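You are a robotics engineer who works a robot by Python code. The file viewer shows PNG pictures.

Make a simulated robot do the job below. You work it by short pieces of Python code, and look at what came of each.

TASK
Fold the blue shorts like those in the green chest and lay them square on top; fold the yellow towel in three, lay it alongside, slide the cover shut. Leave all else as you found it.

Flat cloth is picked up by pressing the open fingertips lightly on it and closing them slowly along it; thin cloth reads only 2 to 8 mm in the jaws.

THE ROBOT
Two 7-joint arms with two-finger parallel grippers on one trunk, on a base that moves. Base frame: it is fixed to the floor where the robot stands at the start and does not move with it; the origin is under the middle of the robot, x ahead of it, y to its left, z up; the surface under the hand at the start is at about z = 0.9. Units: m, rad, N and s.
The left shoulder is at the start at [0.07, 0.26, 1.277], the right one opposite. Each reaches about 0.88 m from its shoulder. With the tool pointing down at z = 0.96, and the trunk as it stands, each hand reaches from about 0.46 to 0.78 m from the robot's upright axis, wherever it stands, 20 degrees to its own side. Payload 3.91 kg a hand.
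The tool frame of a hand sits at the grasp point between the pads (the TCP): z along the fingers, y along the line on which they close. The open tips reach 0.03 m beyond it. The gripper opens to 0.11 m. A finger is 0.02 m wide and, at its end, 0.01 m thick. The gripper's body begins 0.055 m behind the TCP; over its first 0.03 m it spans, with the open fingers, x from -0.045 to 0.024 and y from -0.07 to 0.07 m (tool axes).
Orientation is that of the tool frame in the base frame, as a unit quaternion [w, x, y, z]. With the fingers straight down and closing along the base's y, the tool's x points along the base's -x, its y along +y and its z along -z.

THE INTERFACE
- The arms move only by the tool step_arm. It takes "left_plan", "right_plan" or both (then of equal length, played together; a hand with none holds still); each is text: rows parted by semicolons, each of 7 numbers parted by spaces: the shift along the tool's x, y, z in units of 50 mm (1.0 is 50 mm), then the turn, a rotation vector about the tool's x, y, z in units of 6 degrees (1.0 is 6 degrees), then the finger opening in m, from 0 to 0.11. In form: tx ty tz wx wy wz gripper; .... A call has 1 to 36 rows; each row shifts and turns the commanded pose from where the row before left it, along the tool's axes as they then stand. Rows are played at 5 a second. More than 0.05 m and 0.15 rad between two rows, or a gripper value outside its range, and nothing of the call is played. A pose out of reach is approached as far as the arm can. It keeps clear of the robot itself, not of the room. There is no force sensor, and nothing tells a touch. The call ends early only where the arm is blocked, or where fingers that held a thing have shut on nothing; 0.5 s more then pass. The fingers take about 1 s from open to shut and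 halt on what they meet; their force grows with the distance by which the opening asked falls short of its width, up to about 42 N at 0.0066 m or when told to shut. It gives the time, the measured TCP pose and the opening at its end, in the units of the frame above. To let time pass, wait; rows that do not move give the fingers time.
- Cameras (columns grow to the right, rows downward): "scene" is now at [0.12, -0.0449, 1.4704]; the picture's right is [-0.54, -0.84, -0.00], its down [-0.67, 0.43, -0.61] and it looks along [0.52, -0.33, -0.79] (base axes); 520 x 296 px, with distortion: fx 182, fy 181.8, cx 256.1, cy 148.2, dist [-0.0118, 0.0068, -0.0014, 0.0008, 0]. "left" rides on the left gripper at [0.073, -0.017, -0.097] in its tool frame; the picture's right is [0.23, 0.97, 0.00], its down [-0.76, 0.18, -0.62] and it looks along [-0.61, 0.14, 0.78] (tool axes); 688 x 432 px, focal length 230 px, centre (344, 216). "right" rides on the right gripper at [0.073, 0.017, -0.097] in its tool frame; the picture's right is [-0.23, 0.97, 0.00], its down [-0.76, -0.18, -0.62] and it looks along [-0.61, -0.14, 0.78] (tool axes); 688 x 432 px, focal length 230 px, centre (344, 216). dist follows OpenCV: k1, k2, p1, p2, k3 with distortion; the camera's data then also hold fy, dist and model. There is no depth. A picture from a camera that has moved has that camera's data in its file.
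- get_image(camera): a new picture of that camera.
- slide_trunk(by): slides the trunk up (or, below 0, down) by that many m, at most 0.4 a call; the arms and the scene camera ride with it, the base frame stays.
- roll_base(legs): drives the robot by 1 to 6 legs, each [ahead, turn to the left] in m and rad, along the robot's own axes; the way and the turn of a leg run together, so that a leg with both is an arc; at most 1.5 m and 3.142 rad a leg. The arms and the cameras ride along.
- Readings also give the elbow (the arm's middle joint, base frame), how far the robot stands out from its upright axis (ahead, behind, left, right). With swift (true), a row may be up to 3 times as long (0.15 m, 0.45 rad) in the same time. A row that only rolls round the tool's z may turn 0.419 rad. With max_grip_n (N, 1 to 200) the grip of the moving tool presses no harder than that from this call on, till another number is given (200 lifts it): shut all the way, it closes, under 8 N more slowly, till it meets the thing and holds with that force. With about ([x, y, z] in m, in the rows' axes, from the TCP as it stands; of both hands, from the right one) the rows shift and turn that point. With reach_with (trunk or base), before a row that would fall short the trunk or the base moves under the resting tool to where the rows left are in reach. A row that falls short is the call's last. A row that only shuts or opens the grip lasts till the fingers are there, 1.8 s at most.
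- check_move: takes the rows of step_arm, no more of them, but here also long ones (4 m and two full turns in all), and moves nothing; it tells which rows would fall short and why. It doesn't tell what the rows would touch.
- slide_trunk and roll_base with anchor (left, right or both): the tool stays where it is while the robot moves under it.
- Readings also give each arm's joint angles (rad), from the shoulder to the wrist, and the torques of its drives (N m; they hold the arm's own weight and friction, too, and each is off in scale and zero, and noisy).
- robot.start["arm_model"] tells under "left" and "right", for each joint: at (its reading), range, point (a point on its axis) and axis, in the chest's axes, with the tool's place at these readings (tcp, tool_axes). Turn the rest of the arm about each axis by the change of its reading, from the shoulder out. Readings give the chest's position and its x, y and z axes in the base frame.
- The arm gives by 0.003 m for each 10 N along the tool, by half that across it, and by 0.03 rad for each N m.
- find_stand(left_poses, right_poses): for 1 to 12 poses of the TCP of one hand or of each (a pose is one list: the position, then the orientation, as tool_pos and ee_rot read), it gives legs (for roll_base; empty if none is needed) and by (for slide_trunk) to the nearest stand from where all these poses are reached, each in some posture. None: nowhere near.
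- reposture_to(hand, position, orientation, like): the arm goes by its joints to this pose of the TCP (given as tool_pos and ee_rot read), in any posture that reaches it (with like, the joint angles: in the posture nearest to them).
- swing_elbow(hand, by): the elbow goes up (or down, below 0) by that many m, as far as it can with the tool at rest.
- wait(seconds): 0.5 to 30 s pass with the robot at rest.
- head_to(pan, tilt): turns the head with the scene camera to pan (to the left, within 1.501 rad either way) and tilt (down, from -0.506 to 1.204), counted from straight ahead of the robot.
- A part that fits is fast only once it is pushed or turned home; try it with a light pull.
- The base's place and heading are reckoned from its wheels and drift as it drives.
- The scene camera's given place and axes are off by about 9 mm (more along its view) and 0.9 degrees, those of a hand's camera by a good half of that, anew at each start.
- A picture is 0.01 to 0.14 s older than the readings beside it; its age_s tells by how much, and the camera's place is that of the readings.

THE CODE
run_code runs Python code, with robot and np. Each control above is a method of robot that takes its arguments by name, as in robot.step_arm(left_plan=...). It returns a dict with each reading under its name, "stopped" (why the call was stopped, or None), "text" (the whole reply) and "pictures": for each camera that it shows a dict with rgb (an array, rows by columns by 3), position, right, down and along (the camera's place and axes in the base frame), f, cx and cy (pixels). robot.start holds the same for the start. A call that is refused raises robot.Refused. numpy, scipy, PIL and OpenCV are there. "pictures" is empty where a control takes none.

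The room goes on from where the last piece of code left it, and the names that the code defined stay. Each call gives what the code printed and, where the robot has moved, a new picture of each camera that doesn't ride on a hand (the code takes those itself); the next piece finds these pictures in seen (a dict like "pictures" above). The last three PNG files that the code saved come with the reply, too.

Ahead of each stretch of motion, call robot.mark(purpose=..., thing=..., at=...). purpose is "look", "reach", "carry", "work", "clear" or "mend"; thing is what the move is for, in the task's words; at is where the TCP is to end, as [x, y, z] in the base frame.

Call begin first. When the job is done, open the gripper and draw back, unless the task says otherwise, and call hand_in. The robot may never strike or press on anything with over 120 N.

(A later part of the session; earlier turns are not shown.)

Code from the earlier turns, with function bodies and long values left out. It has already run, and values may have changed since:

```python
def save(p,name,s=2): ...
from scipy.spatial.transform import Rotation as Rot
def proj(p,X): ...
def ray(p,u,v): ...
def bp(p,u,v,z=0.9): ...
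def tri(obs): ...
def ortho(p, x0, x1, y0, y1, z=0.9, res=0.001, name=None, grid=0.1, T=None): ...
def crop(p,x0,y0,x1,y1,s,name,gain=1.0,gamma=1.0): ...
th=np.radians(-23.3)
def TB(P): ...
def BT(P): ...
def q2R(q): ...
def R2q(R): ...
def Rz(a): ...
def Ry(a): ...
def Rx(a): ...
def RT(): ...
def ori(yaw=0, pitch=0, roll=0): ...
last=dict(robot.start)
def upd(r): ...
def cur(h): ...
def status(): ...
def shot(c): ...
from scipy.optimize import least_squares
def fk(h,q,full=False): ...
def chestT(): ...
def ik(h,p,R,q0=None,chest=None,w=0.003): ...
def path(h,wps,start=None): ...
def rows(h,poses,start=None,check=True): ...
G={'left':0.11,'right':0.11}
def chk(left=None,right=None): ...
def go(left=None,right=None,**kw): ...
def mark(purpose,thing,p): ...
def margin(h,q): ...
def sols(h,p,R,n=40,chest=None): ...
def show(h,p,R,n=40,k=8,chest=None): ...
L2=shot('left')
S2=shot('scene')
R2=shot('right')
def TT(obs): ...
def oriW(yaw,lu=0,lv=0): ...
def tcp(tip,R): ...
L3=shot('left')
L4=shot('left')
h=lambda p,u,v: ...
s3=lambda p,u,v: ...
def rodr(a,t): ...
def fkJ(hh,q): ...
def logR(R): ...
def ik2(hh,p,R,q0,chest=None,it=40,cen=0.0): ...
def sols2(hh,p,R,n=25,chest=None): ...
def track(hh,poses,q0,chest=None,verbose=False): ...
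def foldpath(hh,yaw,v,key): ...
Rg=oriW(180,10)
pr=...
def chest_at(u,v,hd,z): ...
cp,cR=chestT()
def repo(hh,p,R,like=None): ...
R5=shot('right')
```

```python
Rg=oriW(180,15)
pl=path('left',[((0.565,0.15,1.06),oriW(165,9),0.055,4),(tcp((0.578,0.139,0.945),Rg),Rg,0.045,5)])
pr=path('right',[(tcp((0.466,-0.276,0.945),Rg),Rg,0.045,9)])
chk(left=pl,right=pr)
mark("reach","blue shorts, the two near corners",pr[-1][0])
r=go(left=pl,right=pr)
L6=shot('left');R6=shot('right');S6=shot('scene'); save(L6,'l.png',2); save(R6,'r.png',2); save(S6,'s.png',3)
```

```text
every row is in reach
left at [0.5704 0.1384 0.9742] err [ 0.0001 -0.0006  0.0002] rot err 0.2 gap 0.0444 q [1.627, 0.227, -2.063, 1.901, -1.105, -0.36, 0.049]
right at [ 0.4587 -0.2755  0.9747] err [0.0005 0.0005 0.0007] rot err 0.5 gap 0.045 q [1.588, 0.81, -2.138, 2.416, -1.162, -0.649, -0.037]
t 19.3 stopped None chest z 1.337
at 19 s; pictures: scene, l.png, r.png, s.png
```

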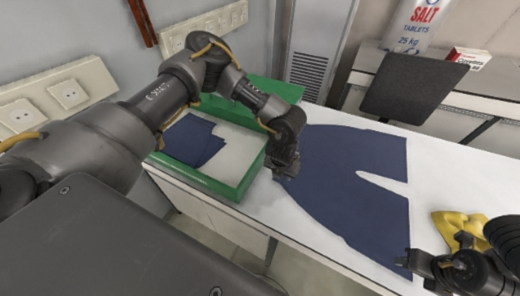

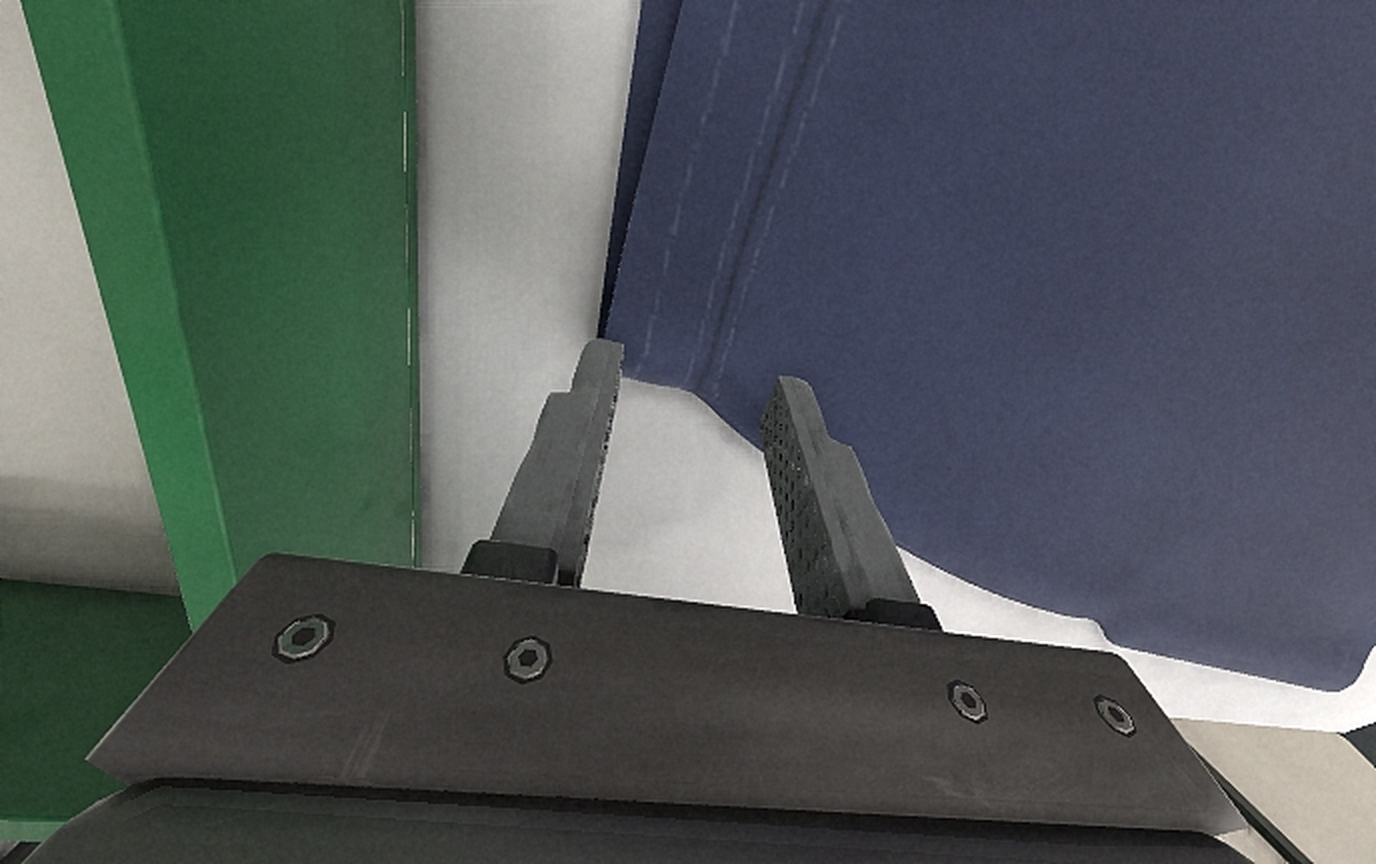

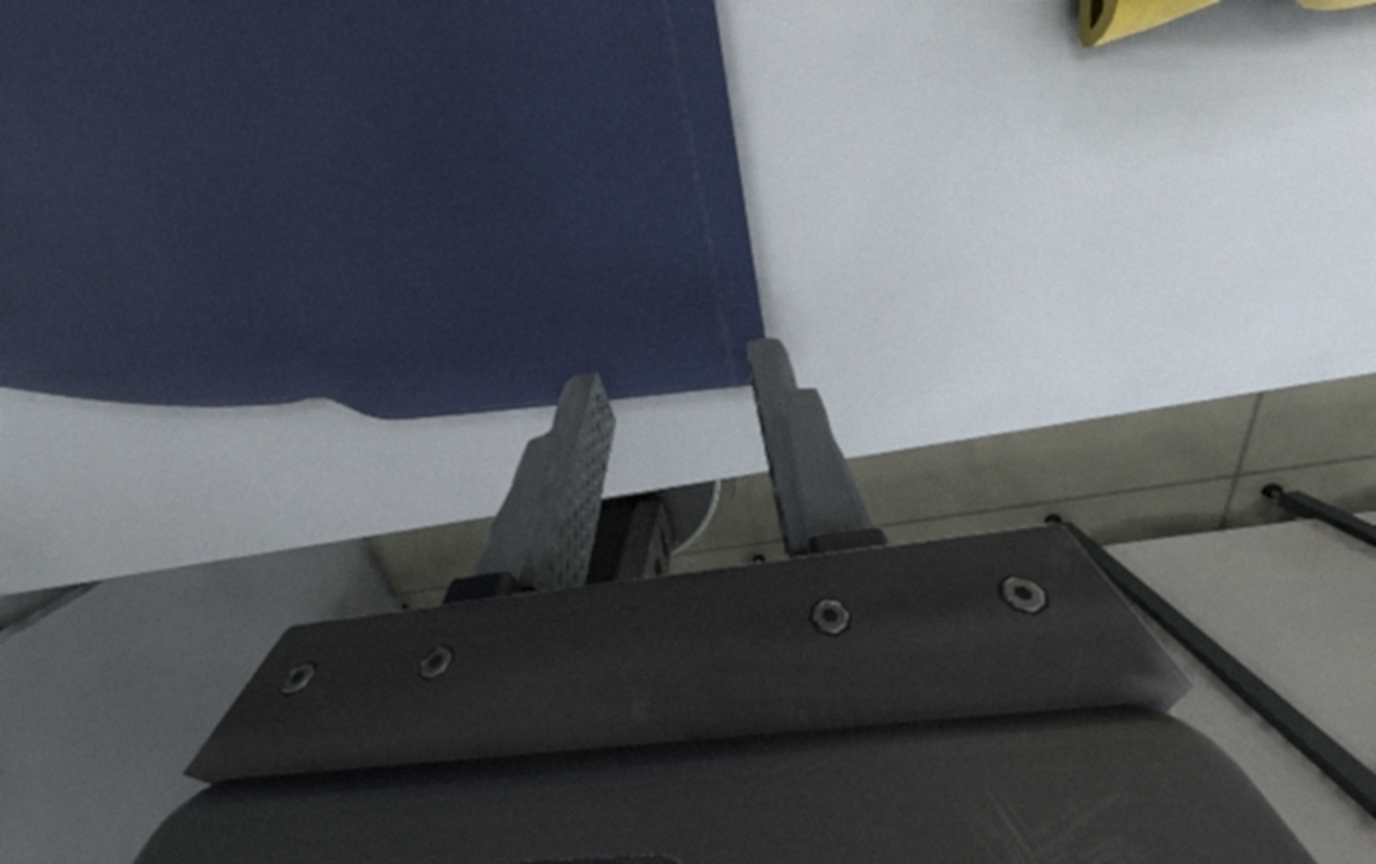

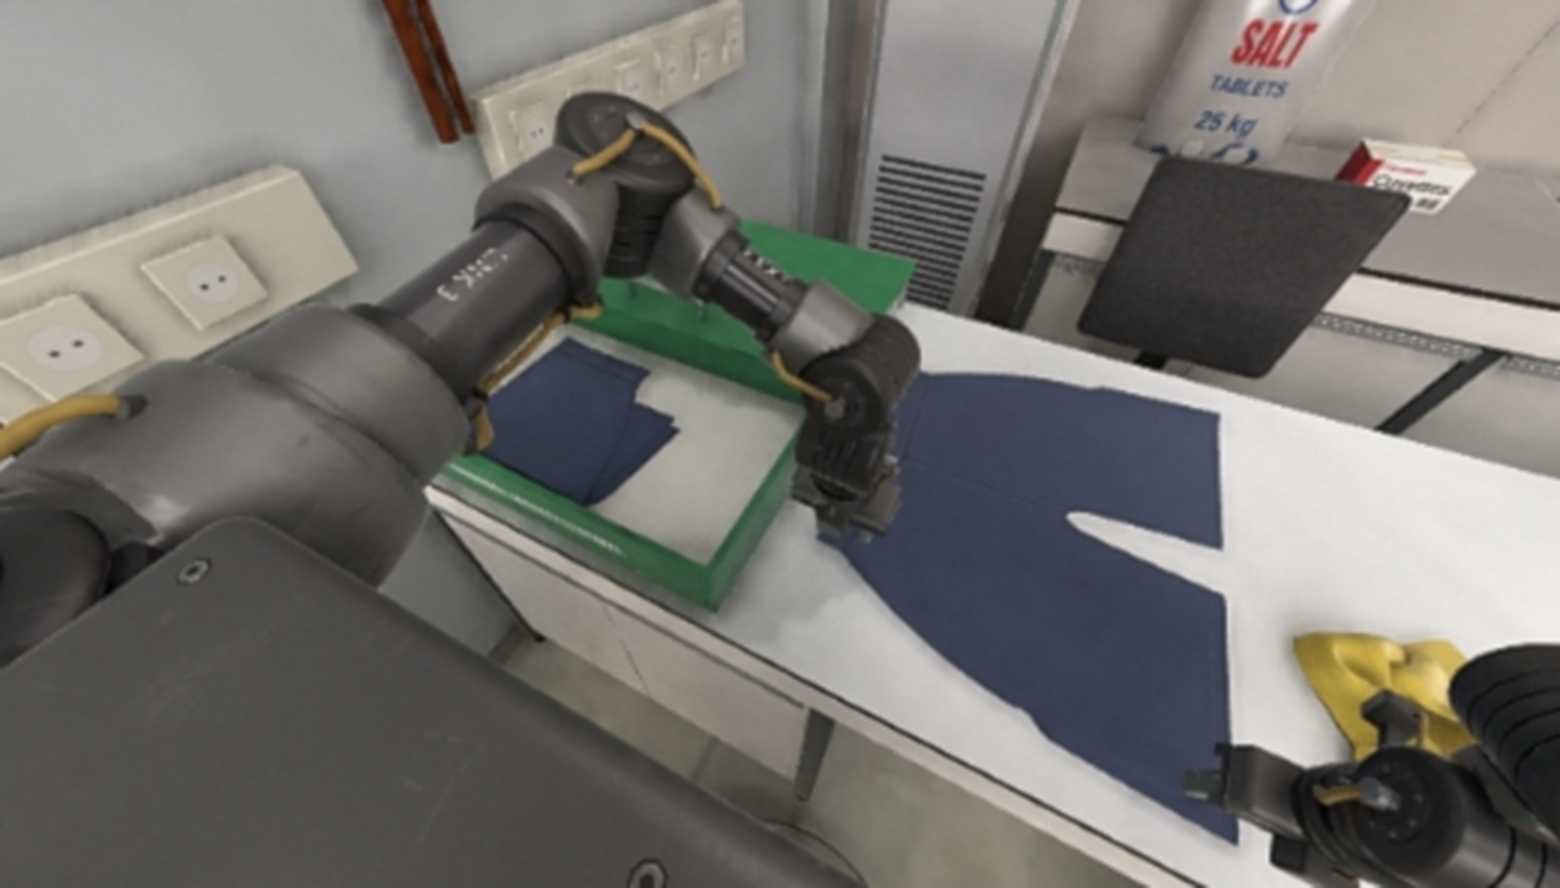

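```python
CAL={'scene':np.zeros(6),'left':np.zeros(6),'right':np.zeros(6)}
def adj(p,x):
    M=np.stack([p['right'],p['down'],p['along']],1); M=Rot.from_matrix(M).as_matrix()
    M2=M@Rot.from_rotvec(x[3:]).as_matrix(); q=dict(p); q.update(position=p['position']+M@x[:3],right=M2[:,0],down=M2[:,1],along=M2[:,2]); return q
OBS={
 'notch':[('left',)+h(L4,1270,96),('left',)+h(L6,1092,619),('right',)+h(R5,380,372),('right',)+h(R6,322,398),('scene',)+s3(S2,1048,694),('scene',)+s3(S6,1027,711)],
 'band':[('left',)+h(L4,740,177),('left',)+h(L6,692,392)],
 'waist':[('left',)+h(L4,673,208),('scene',)+s3(S2,820,512),('scene',)+s3(S6,817,538)],
 'hem':[('right',)+h(R5,731,352),('scene',)+s3(S2,1286,837),('scene',)+s3(S6,1238,843),('right',R2)+tuple(proj(R2,TB(np.array([0.4522,-0.3108,0.905]))))],
 'crotch':[('scene',)+s3(S2,1085,491),('scene',)+s3(S6,1066,517),('right',R2)+tuple(proj(R2,TB(np.array([0.772,-0.1232,0.905]))))],
 'inhem':[('scene',)+s3(S2,1258,572),('scene',)+s3(S6,1225,595),('right',R2)+tuple(proj(R2,TB(np.array([0.734,-0.3133,0.905]))))],
 'hem2':[('left',)+h(L2,625,138),('left',)+h(L3,545,316),('left',)+h(L4,237,293),('scene',)+s3(S2,675,400),('scene',)+s3(S6,680,429)],
 'hem1':[('left',)+h(L2,598,166),('left',)+h(L4,193,289),('scene',)+s3(S2,668,388),('scene',)+s3(S6,674,417)],
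 'foldR':[('left',)+h(L2,876,269),('left',)+h(L3,738,450)],
 'foldL':[('left',)+h(L2,751,551),('left',)+h(L4,210,585),('scene',)+s3(S2,429,404)],
 'wR':[('left',)+h(L2,477,295),('scene',)+s3(S2,644,341),('scene',)+s3(S6,651,371)],
 'wL':[('left',)+h(L2,467,506),('scene',)+s3(S2,558,309),('scene',)+s3(S6,569,337)],
 'hRt':[('left',)+h(L2,172,168),('left',)+h(L3,113,372)],
 'cto':[('left',)+h(L3,1086,249),('left',)+h(L4,690,511)],
 'cti':[('left',)+h(L3,1046,261),('left',)+h(L4,665,506),('scene',)+s3(S2,704,537),('scene',)+s3(S6,709,567)],
 'cbo':[('left',)+h(L4,690,428),('scene',)+s3(S2,713,588),('scene',)+s3(S6,716,612)],
 'foot1':[('left',)+h(L4,1287,249),('right',)+h(R5,1212,408),('right',)+h(R6,1053,520)],
 'foot2':[('left',)+h(L4,958,374),('right',)+h(R5,743,482),('right',)+h(R6,758,559)],
 'tow':[('right',)+h(R5,966,101),('right',)+h(R6,1090,46),('right',R2)+tuple(proj(R2,TB(np.array([0.537,-0.418,0.905]))))],
}
def toolcam(p,tp,tq):
    Rm=q2R(tq); q=dict(p); q.update(position=Rm.T@(p['position']-np.array(tp)),right=Rm.T@p['right'],down=Rm.T@p['down'],along=Rm.T@p['along']); return q
TC={c:toolcam(shot(c),last[c+'_tool_pos'],last[c+'_ee_rot']) for c in('left','right')}
print({c:TC[c]['position'].round(4) for c in TC})
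FT=[('left',-.055,503,321),('left',.055,879,399),('left',-.0222,624,344),('left',.0222,779,377),('left',-.0351,578,336),('left',.0351,818,386),('right',-.055,498,394),('right',.055,862,321),('right',-.0225,597,374),('right',.0225,748,343)]
names=list(OBS); X0=np.array([tri([o[1:] for o in OBS[n]])[0] for n in names])
def resid(x,det=False):
    cal={'scene':x[:6],'left':x[6:12],'right':x[12:18]}; X=x[19:].reshape(-1,3); out=[]
    for n,Xi in zip(names,X):
        e=[proj(adj(p,cal[c]),Xi)-[u,v] for c,p,u,v in OBS[n]]
        if det: print(n,BT(Xi).round(4),np.round(e,1).tolist())
        out+=list(np.ravel(e)/0.6)
    for c,y,u,v in FT:
        e=proj(adj(TC[c],cal[c]),np.array([x[18],y,0.03]))-[u/2-.25,v/2-.25]
        if det: print(c,y,e.round(1))
        out+=list(e/1.0)
    out+=list(x[:3]/0.006)+list(x[3:6]/0.01)+list(x[6:9]/0.003)+list(x[9:12]/0.006)+list(x[12:15]/0.003)+list(x[15:18]/0.006)+[(x[18]-0.008)/0.002]
    return np.array(out)
s=least_squares(resid,np.r_[np.zeros(18),0.008,X0.ravel()],loss='soft_l1'); resid(s.x,True); print(s.x[:19].round(4))
```

```text
{'left': array([ 0.0725, -0.0165, -0.0974]), 'right': array([ 0.0732,  0.0173, -0.0967])}
notch [ 0.4784 -0.1154  0.8999] [[-1.4, -0.1], [0.9, 0.9], [-1.7, -0.5], [0.6, 0.1], [0.3, 0.2], [0.1, 0.3]]
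band [0.5654 0.1331 0.9057] [[-0.0, 0.0], [0.0, -0.0]]
waist [0.5689 0.1719 0.9094] [[0.2, -0.1], [-0.4, -0.1], [-0.4, -0.2]]
hem [ 0.4486 -0.3084  0.9021] [[1.9, -0.3], [-0.6, -0.3], [0.0, 0.1], [0.3, -0.1]]
crotch [ 0.7658 -0.1194  0.8974] [[0.2, -0.5], [0.3, -0.6], [-0.0, -0.5]]
inhem [ 0.7282 -0.3094  0.8987] [[-0.1, -0.0], [0.0, 0.1], [0.0, 0.1]]
hem2 [0.6479 0.4324 0.9133] [[-0.0, 0.0], [-0.2, -0.0], [-0.0, 0.2], [0.2, 0.6], [0.3, 0.2]]
hem1 [0.6613 0.4507 0.9161] [[0.0, 0.1], [-0.2, 0.1], [0.7, 0.9], [0.5, 0.6]]
foldR [0.4679 0.4684 0.9209] [[0.3, 0.1], [-0.3, -0.2]]
foldL [0.4782 0.7326 0.9284] [[0.1, 0.3], [0.2, -0.2], [0.3, -1.1]]
wR [0.7295 0.5435 0.9257] [[0.0, 0.0], [0.1, 0.2], [-0.1, -0.2]]
wL [0.7388 0.7329 0.9226] [[-0.1, -0.4], [-0.5, -0.2], [-0.9, -0.2]]
hRt [0.8034 0.4833 1.0354] [[-0.0, 0.0], [0.0, -0.0]]
cto [0.4235 0.2352 0.9882] [[0.3, 0.2], [-0.2, -0.6]]
cti [0.4345 0.2476 0.9874] [[0.5, 0.0], [-0.4, -0.8], [-0.5, 0.1], [-0.4, -0.3]]
cbo [0.4236 0.2355 0.9043] [[-0.3, 0.1], [0.1, 0.4], [0.5, 0.0]]
foot1 [-1762042.4343 -2069411.5463 -2114102.0517] [[-0.0, -0.0], [-28.6, 5.2], [65.9, -7.5]]
foot2 [-0.3767 -0.2491  0.004 ] [[-0.1, -0.3], [-0.4, 0.1], [0.4, 0.2]]
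tow [ 0.533  -0.4142  0.9018] [[-0.6, -0.3], [0.3, 0.5], [-0.1, 0.5]]
left -0.055 [ 0.5 -0.1]
left 0.055 [-0.1 -0.6]
left -0.0222 [0.6 0.9]
left 0.0222 [-1.5 -0.1]
left -0.0351 [0.3 0.1]
left 0.0351 [-0.4 -0.4]
right -0.055 [0.1 0.1]
right 0.055 [-0.5 -0.4]
right -0.0225 [0.1 0. ]
right 0.0225 [-1.4  0.4]
[ 0.0005  0.0128  0.0049  0.0007  0.0007 -0.0031 -0.0017 -0.0089  0.0082  0.0013 -0.0022  0.0004  0.0028 -0.0057  0.0041  0.0072  0.0031 -0.0026  0.0107]
at 19 s; pictures: none, as the robot has not moved
```

```python
OBS.pop('foot1'); names=list(OBS); X0=np.array([tri([o[1:] for o in OBS[n]])[0] for n in names])
s=least_squares(resid,np.r_[np.zeros(18),0.008,X0.ravel()],loss='soft_l1'); resid(s.x,True); print(s.x[:19].round(4))
CAL={'scene':s.x[:6],'left':s.x[6:12],'right':s.x[12:18]}
def shot(c):
    p=adj(robot.get_image(camera=c)['pictures'][c],CAL[c]); return p
def tips(hh,ax=None):
    p,R=cur(hh); g=last[hh+'_finger_gap']
    return [p+R@np.array([x,y*(g/2+d),0.03]) for y in(-1,1) for x,d in((.01,0),(-.01,0),(-.01,.008),(.01,.008))]
a=ortho(adj(L6,CAL['left']),0.50,0.68,0.0,0.26,z=0.903,res=0.0003,name='o1.png',T=TB,grid=0.02)
a=ortho(adj(R6,CAL['right']),0.38,0.56,-0.38,-0.12,z=0.903,res=0.0003,name='o2.png',T=TB,grid=0.02)
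print(last['left_joint torques'],last['right_joint torques'])
```

```text
notch [ 0.4785 -0.1154  0.8998] [[-1.5, -0.1], [0.8, 0.8], [-1.8, -0.4], [0.6, 0.1], [0.3, 0.2], [0.1, 0.3]]
band [0.5654 0.1331 0.9057] [[-0.0, 0.0], [0.0, -0.0]]
waist [0.5689 0.1718 0.9093] [[0.2, -0.1], [-0.4, -0.1], [-0.4, -0.2]]
hem [ 0.4487 -0.3083  0.9022] [[1.7, -0.3], [-0.6, -0.3], [0.0, 0.1], [0.3, -0.1]]
crotch [ 0.7661 -0.1194  0.8974] [[0.2, -0.6], [0.3, -0.6], [-0.0, -0.5]]
inhem [ 0.7284 -0.3094  0.8986] [[-0.1, 0.0], [0.0, 0.1], [0.0, 0.1]]
hem2 [0.6479 0.4324 0.9132] [[-0.0, 0.0], [-0.2, -0.0], [-0.0, 0.2], [0.2, 0.6], [0.3, 0.2]]
hem1 [0.6613 0.4506 0.9161] [[0.1, 0.1], [-0.2, 0.1], [0.7, 0.9], [0.5, 0.6]]
foldR [0.4679 0.4684 0.9208] [[0.3, 0.1], [-0.3, -0.2]]
foldL [0.4781 0.7326 0.9282] [[0.1, 0.3], [0.2, -0.2], [0.2, -1.1]]
wR [0.7294 0.5435 0.9257] [[0.0, 0.0], [0.1, 0.2], [-0.1, -0.2]]
wL [0.7387 0.7327 0.9227] [[-0.1, -0.4], [-0.5, -0.2], [-0.9, -0.2]]
hRt [0.8033 0.4833 1.0354] [[0.0, -0.0], [-0.0, 0.0]]
cto [0.4235 0.2352 0.9882] [[0.3, 0.2], [-0.2, -0.5]]
cti [0.4345 0.2475 0.9874] [[0.5, 0.0], [-0.4, -0.8], [-0.5, 0.1], [-0.4, -0.3]]
cbo [0.4236 0.2355 0.9043] [[-0.3, 0.1], [0.1, 0.4], [0.5, 0.0]]
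foot2 [-0.3755 -0.2494  0.0045] [[-0.1, -0.3], [-0.4, 0.1], [0.4, 0.2]]
tow [ 0.5329 -0.4142  0.902 ] [[-0.7, -0.3], [0.3, 0.4], [-0.1, 0.5]]
left -0.055 [ 0.5 -0. ]
left 0.055 [-0.1 -0.6]
left -0.0222 [0.6 0.9]
left 0.0222 [-1.5 -0.1]
left -0.0351 [0.3 0.1]
left 0.0351 [-0.4 -0.4]
right -0.055 [0.1 0.2]
right 0.055 [-0.4 -0.5]
right -0.0225 [0.1 0. ]
right 0.0225 [-1.3  0.3]
[ 0.0006  0.0129  0.005   0.0008  0.0006 -0.0033 -0.0017 -0.0089  0.0082  0.0016 -0.002   0.0003  0.0027 -0.0055  0.0042  0.008   0.0034 -0.0015  0.0107]
[19.29, 0.99, 6.81, 1.15, -0.23, -0.19, 0.17] [21.15, -1.8, 3.55, 1.33, 0.09, -0.02, 0.04]
at 19 s; pictures: o1.png, o2.png
```

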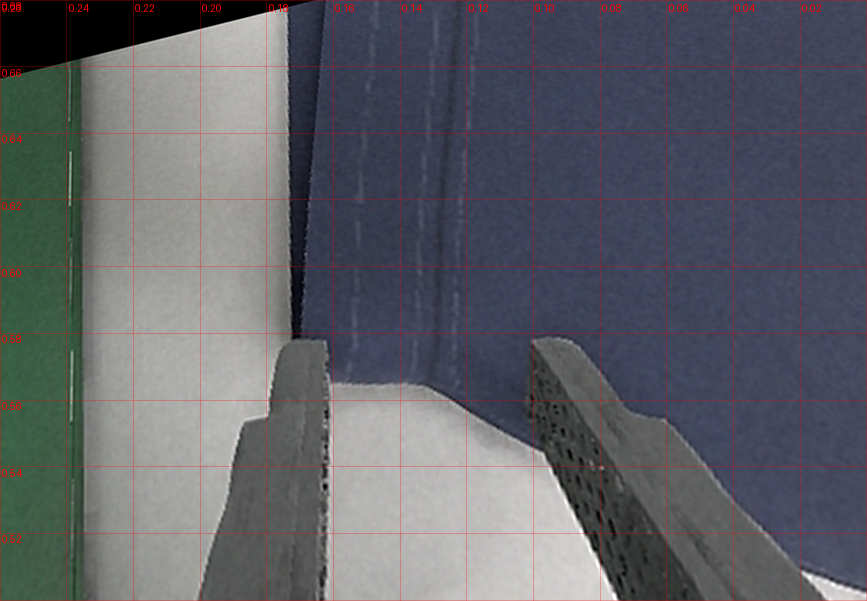

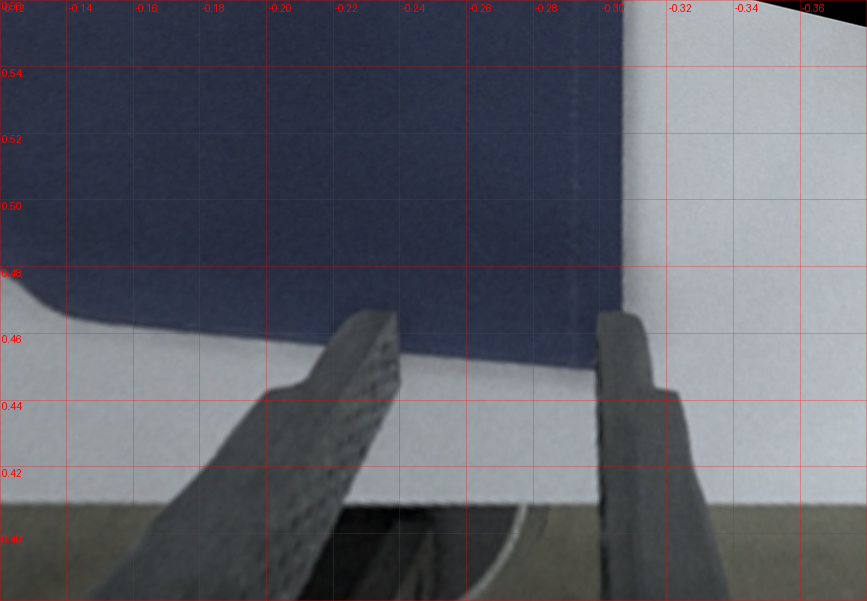

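```python
def force(hh,t0,t1=None):
    t1=last[hh+'_joint torques'] if t1 is None else t1
    p,R,J,P=fkJ(hh,np.array(last[hh+'_joint angles'])); cp,cR=chestT()
    d=np.array(t1)-np.array(t0); F=np.linalg.lstsq(J[:3].T,-d,rcond=None)[0]; return (cR@F).round(1)
tq0={hh:last[hh+'_joint torques'] for hh in('left','right')}
gl=np.array([0.581,0.138,0.904]); gr=np.array([0.469,-0.274,0.904])
pl=path('left',[(tcp(gl+[0,0,0.008],Rg),Rg,0.045,2),(tcp(gl,Rg),Rg,0.045,2)])
pr=path('right',[(tcp(gr+[0,0,0.008],Rg),Rg,0.045,2),(tcp(gr,Rg),Rg,0.045,2)])
r=go(left=pl,right=pr)
for hh in('left','right'): print(hh,last[hh+'_joint torques'],force(hh,tq0[hh]))
L7=shot('left');R7=shot('right'); crop(L7,220,100,480,280,5,'l.png',1.4,0.8); crop(R7,210,100,470,280,5,'r.png',1.8,0.8)
```

```text
left at [0.5736 0.138  0.9343] err [0.0003 0.     0.0013] rot err 0.4 gap 0.0444 q [1.541, 0.211, -2.094, 1.815, -1.058, -0.417, -0.019]
right at [ 0.461  -0.2741  0.9341] err [-0.0002 -0.0001  0.0011] rot err 0.2 gap 0.045 q [1.457, 0.82, -2.122, 2.313, -1.072, -0.733, -0.176]
t 20.5 stopped None chest z 1.3371
left [18.25, 0.26, 5.73, 2.12, -0.25, 0.12, 0.12] [ 2.5 -0.2  0.8]
right [18.92, -1.57, 2.93, 1.21, 0.21, 0.02, 0.04] [ 0.6 -0.5  5.2]
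at 21 s; pictures: scene, l.png, r.png
```

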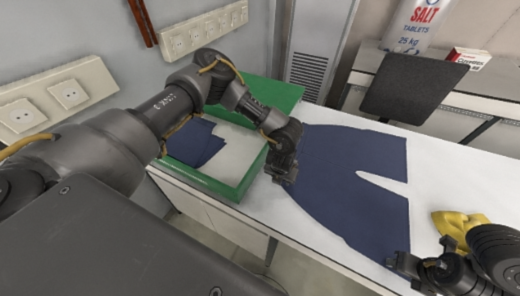

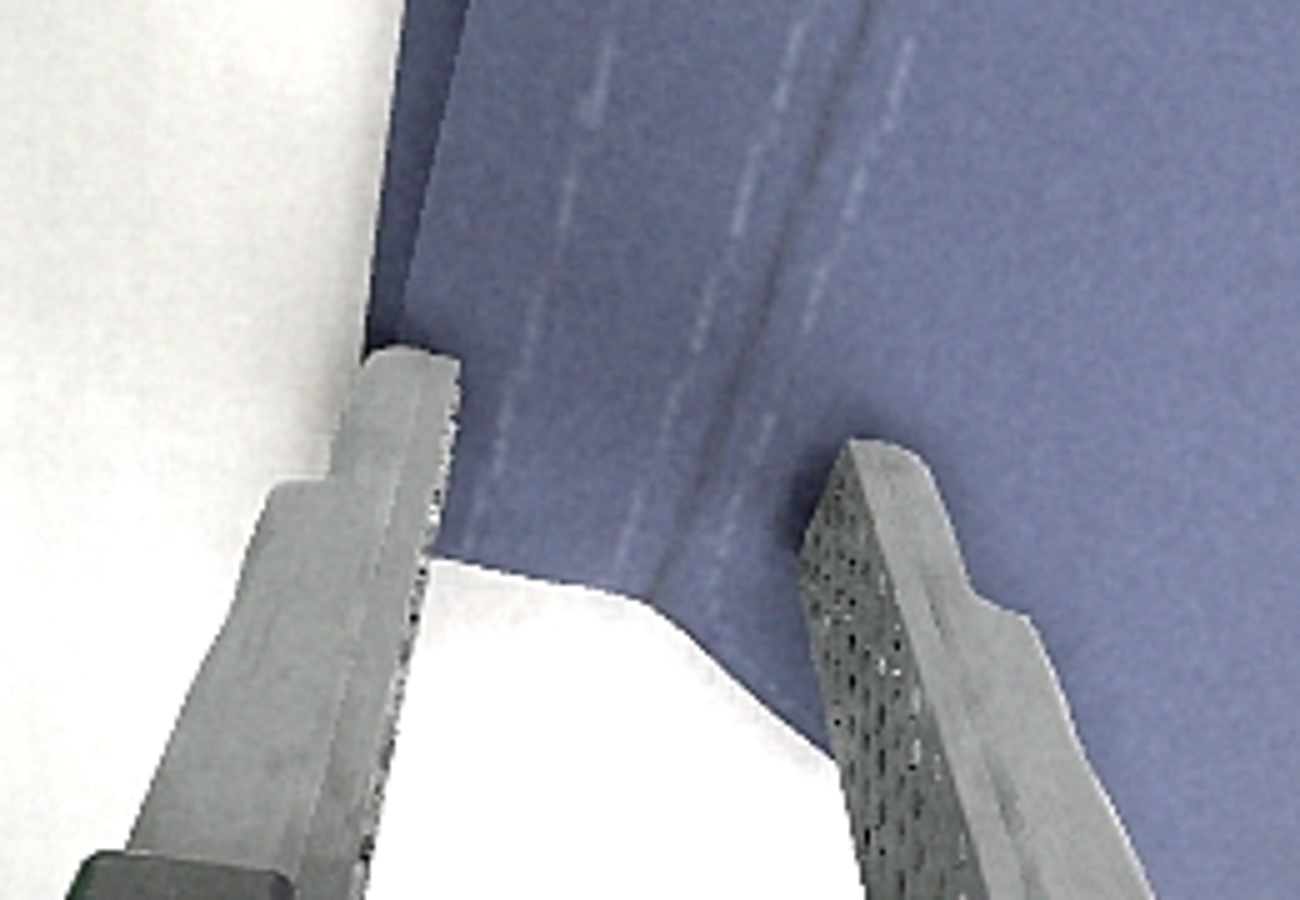

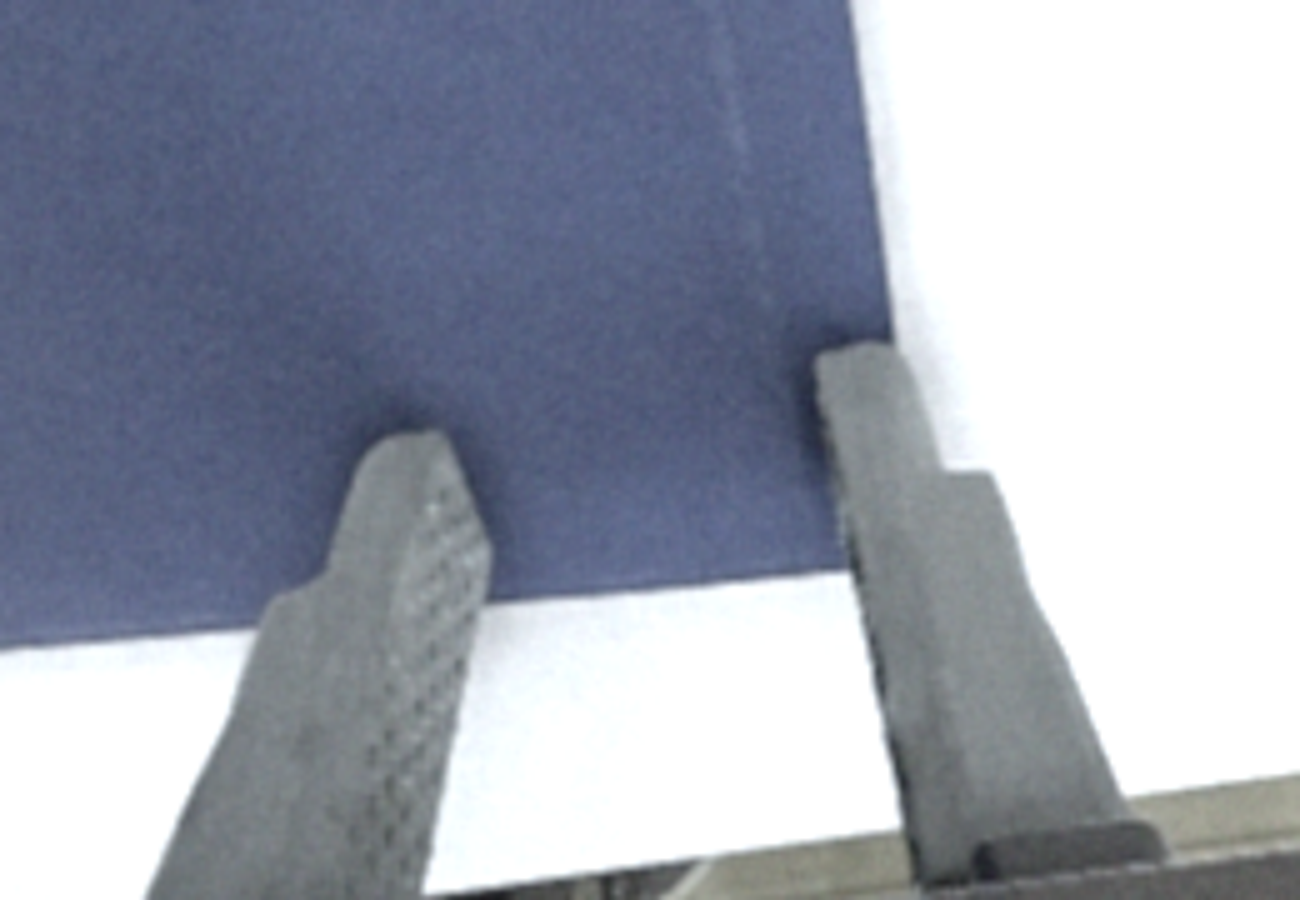

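```python
def avgt(n=8):
    acc={'left':[],'right':[]}
    for i in range(n):
        r=robot.get_image(camera='scene')
        for hh in acc: acc[hh].append(r[hh+'_joint torques'])
    return {hh:np.mean(acc[hh],0) for hh in acc},{hh:np.std(acc[hh],0) for hh in acc}
try:
    ta,sd=avgt(); print(ta,sd)
except Exception as e:
    print('no torques',e); ta={hh:last[hh+'_joint torques'] for hh in('left','right')}
def nudge(hh,d,g=None,n=1):
    p,R=cur(hh); return [(p+np.array(d)*(i+1)/n,R,G[hh] if g is None else g) for i in range(n)]
r=go(left=nudge('left',(0,0,-0.003)),right=nudge('right',(0,0,-0.003)))
for hh in('left','right'): print(hh,last[hh+'_joint torques'],force(hh,ta[hh]))
```

```text
no torques 'left_joint torques'
left at [0.5734 0.138  0.9339] err [-0.0002  0.      0.0026] rot err 0.1 gap 0.0444 q [1.539, 0.209, -2.094, 1.812, -1.058, -0.421, -0.019]
right at [ 0.4608 -0.2738  0.9336] err [-0.0003  0.0003  0.0025] rot err 0.4 gap 0.045 q [1.454, 0.813, -2.124, 2.311, -1.079, -0.744, -0.169]
t 21.2 stopped None chest z 1.3373
left [15.4, 0.03, 4.21, 1.94, -0.15, 0.48, 0.25] [-0.5  0.6  7.3]
right [15.98, -1.4, 1.68, 1.13, 0.3, 0.47, 0.13] [ 1.4 -0.5  6.9]
at 21 s; pictures: scene
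```

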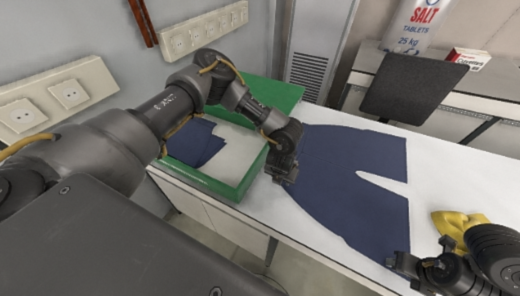

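```python
def pinch(hh,d,g0,dz=0.0,step=0.007,tail=3):
    # close from g0; the hand shifts along d by half the closed way, so one finger stays where it is
    p,R=cur(hh); d=np.array(d,float); gs=list(np.linspace(g0,0.014,int(np.ceil((g0-0.014)/step))+1)[1:])+[0.0]*tail
    return [(p+d*(g0-max(g,0.004))/2+[0,0,dz],R,g) for g in gs]
mark("reach","blue shorts, the two near corners",(0.461,-0.254,0.934))
r=go(left=pinch('left',(0,-1,0),0.045,0.001),right=pinch('right',(0,1,0),0.045,0.001))
for hh in('left','right'): print(hh,last[hh+'_joint torques'],force(hh,ta[hh]))
L7=shot('left');R7=shot('right'); crop(L7,170,40,530,290,4,'l.png',1.4,0.8); crop(R7,160,40,520,290,4,'r.png',1.8,0.8)
```

```text
left at [0.5732 0.1179 0.9342] err [-0.0002  0.0004 -0.0007] rot err 0.2 gap 0.0045 q [1.543, 0.152, -2.096, 1.784, -1.065, -0.401, 0.016]
right at [ 0.4608 -0.2534  0.9337] err [ 0.     -0.0001 -0.0009] rot err 0.4 gap 0.0075 q [1.457, 0.723, -2.129, 2.318, -1.131, -0.747, -0.038]
t 23.1 stopped None chest z 1.3368
left [16.88, -0.72, 4.89, 1.13, 0.35, 0.11, 0.17] [-3.1  2.5  6.7]
right [18.2, -2.07, 2.42, 1.73, 0.43, 0.39, 0.16] [ 1.5 -1.   0.9]
at 23 s; pictures: scene, l.png, r.png
```

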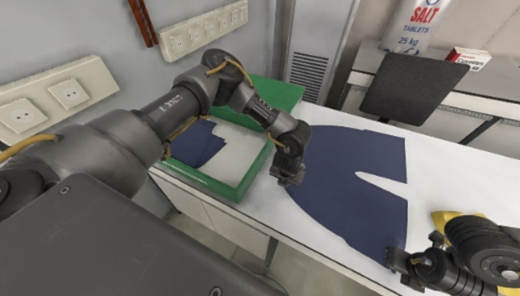

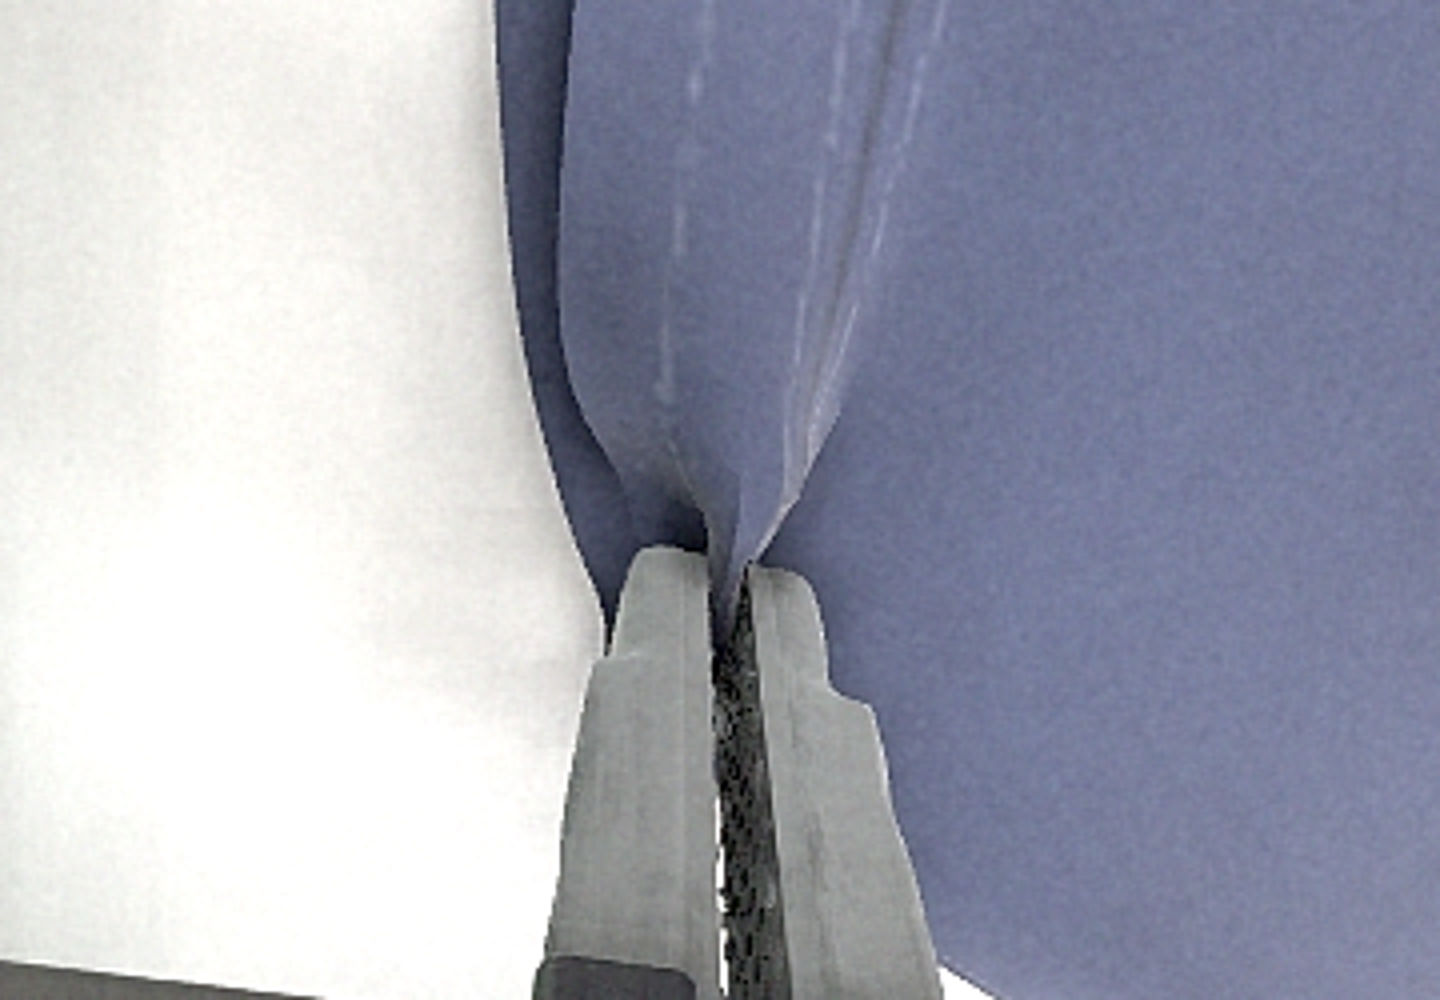

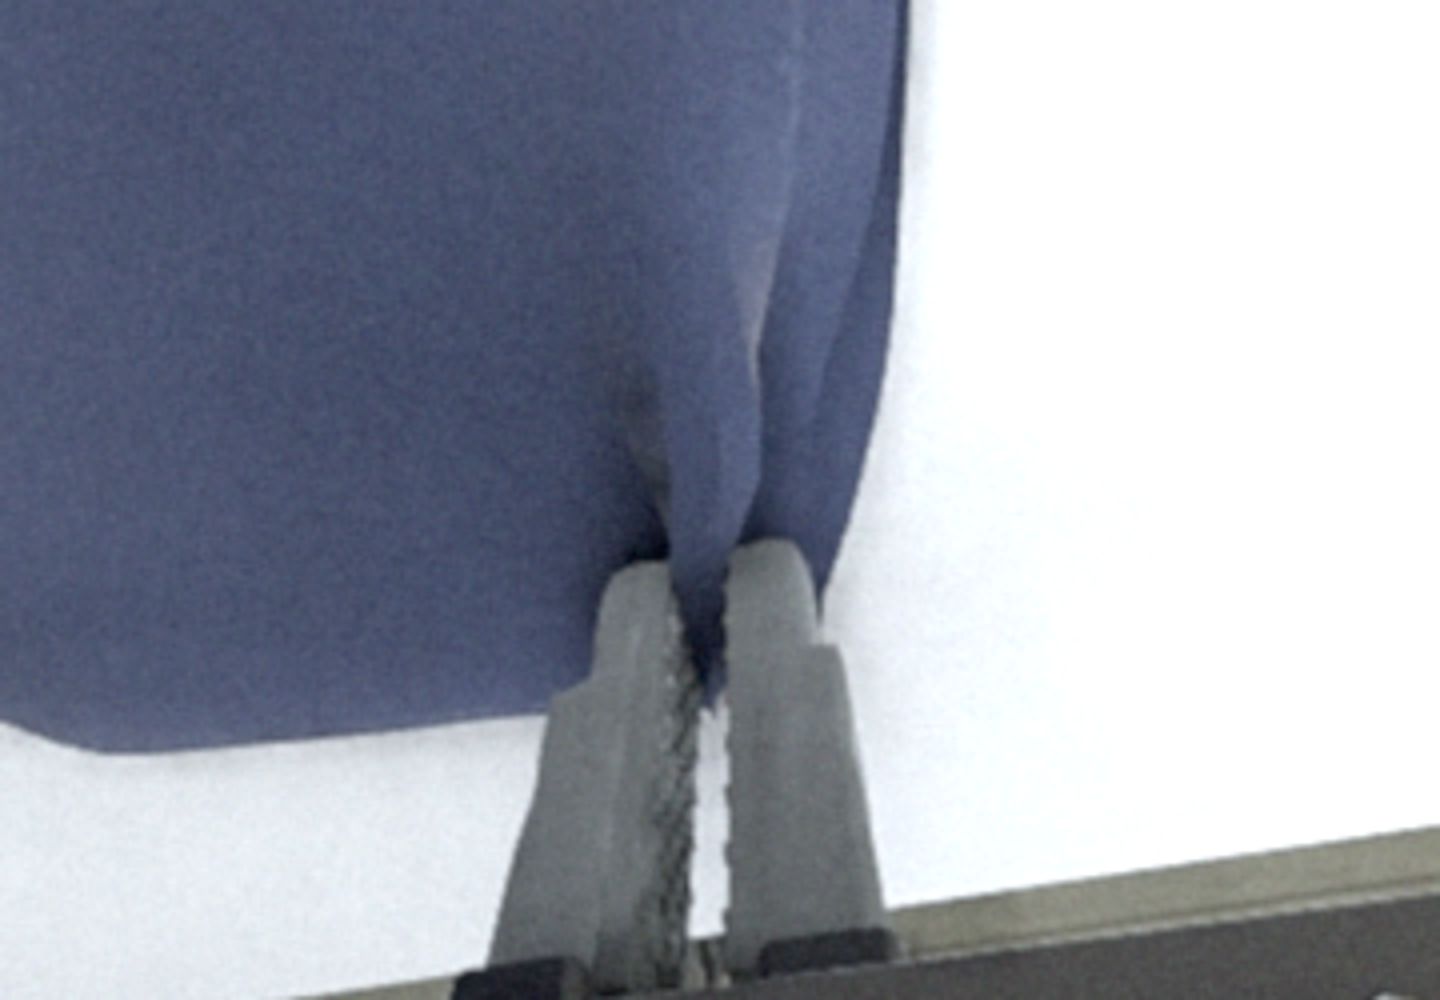

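```python
mark("work","blue shorts, first fold: lift the near edge and draw the shorts into reach",(0.32,-0.254,0.98))
pL,RL=cur('left'); pR,RR=cur('right')
r=go(left=path('left',[(pL+[-0.02,-0.002,0.045],Rg,0,4)]),right=path('right',[(pR+[-0.005,0.002,0.045],Rg,0,4)]))
upd(robot.head_to(pan=-0.05,tilt=0.95))
def look(name='s.png',rng_=(0.2,1.2,-0.75,0.45),z=0.903,oname='o1.png'):
    global SS
    SS=shot('scene'); save(SS,name,3); ortho(SS,*rng_,z=z,res=0.001,name=oname,T=TB,grid=0.1)
look()
```

```text
left at [0.5535 0.1154 0.9764] err [ 0.0003 -0.0005 -0.0028] rot err 0.4 gap 0.0045 q [1.623, 0.164, -2.047, 1.929, -1.143, -0.367, 0.138]
right at [ 0.4565 -0.2523  0.9768] err [ 0.0007 -0.0009 -0.0019] rot err 0.5 gap 0.0072 q [1.592, 0.712, -2.143, 2.436, -1.192, -0.665, 0.093]
t 24.4 stopped None chest z 1.3371
at 26 s; pictures: scene, s.png, o1.png
```

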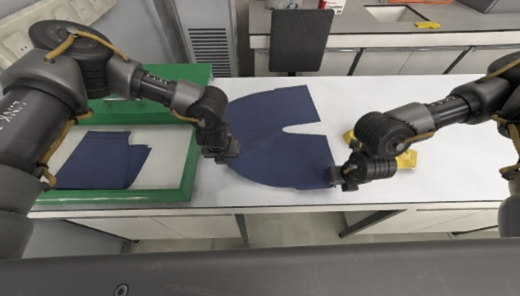

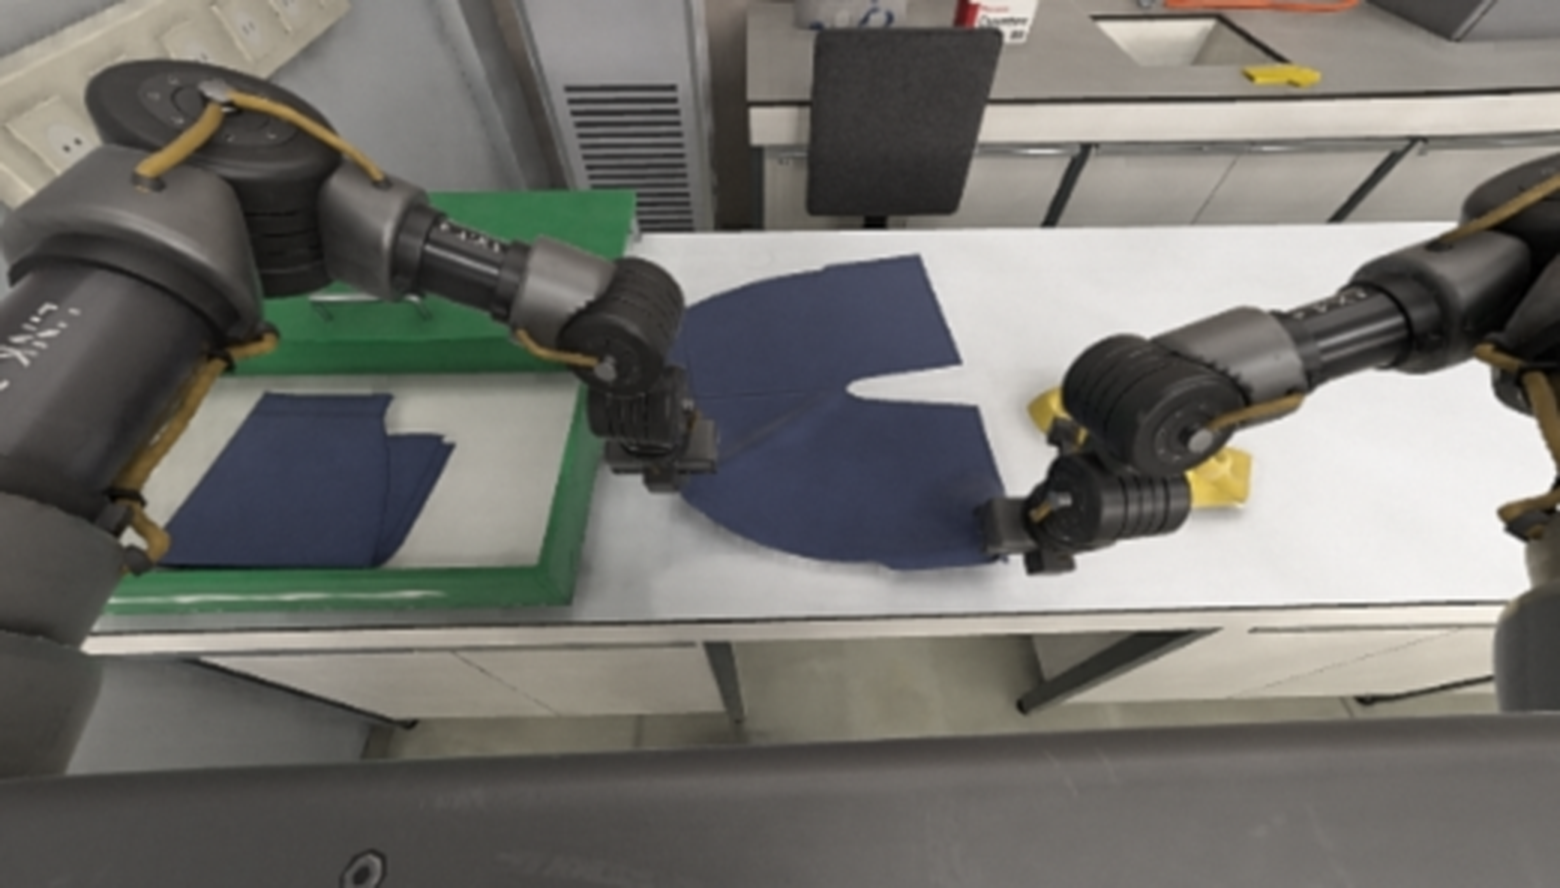

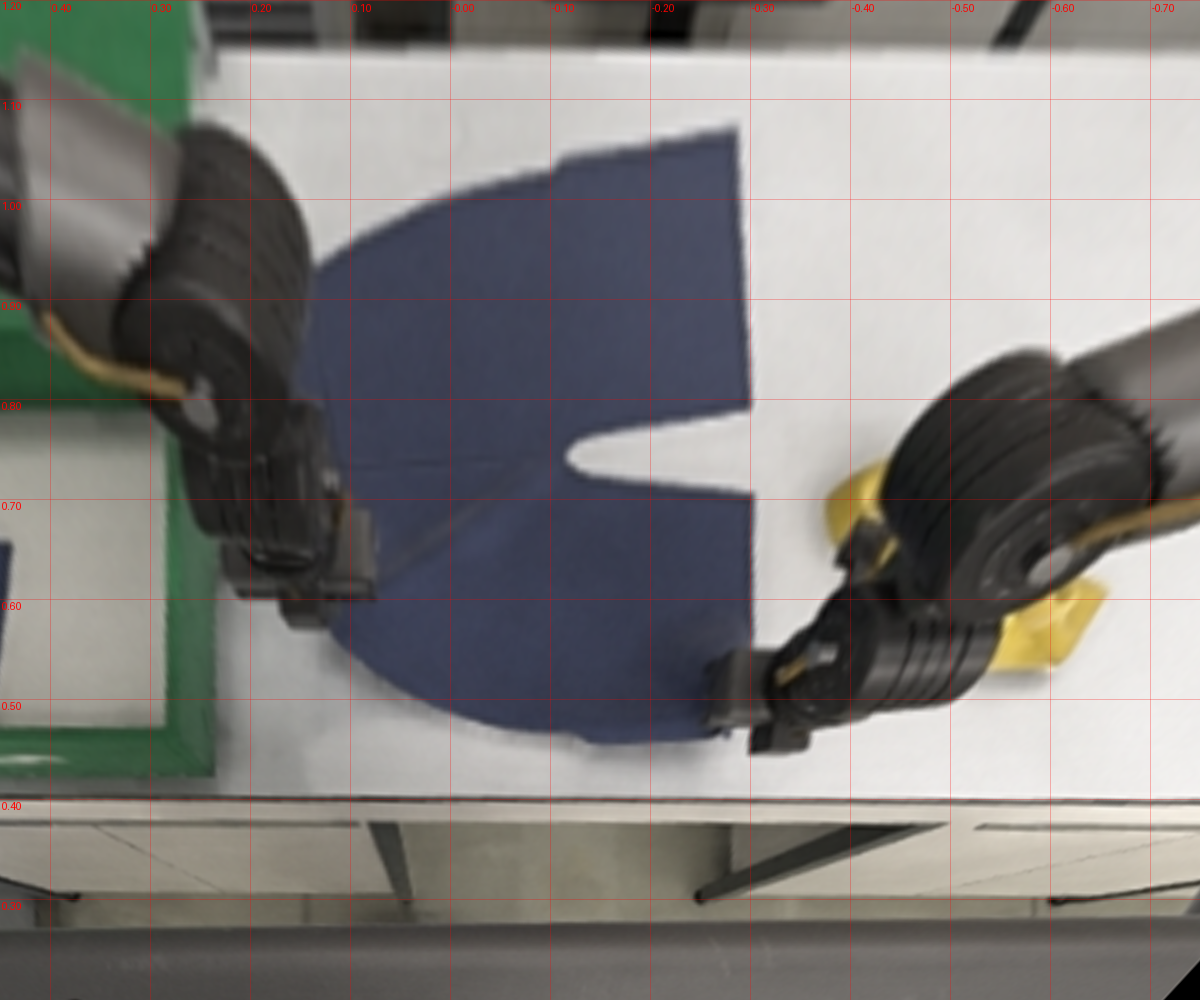

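```python
print('right leg foot',BT(bp(*s3(SS,1022,708),0)),'left',BT(bp(*s3(SS,737,720),0)))
r=upd(robot.roll_base(legs=[[-0.13,0]])); status()
look()
```

```text
right leg foot [ 0.44774968 -0.63888251  0.        ] left [0.44065447 0.08724233 0.        ]
left p [0.4281 0.1131 0.9759] z [ 0.25  -0.004 -0.968] y [-0.004 -1.     0.003] gap 0.0045 q [1.623, 0.166, -2.047, 1.925, -1.143, -0.361, 0.134]
right p [ 0.3299 -0.255   0.9755] z [ 0.256  0.006 -0.967] y [ 0.003 -1.    -0.006] gap 0.0072 q [1.588, 0.71, -2.145, 2.435, -1.192, -0.667, 0.094]
t 27.8 stopped None base [-0.0396, 0.033, -0.387] chest [-0.0363, 0.032, 1.3371] out [0.55, 0.28, 0.37, 0.57]
at 29 s; pictures: scene, s.png, o1.png
```

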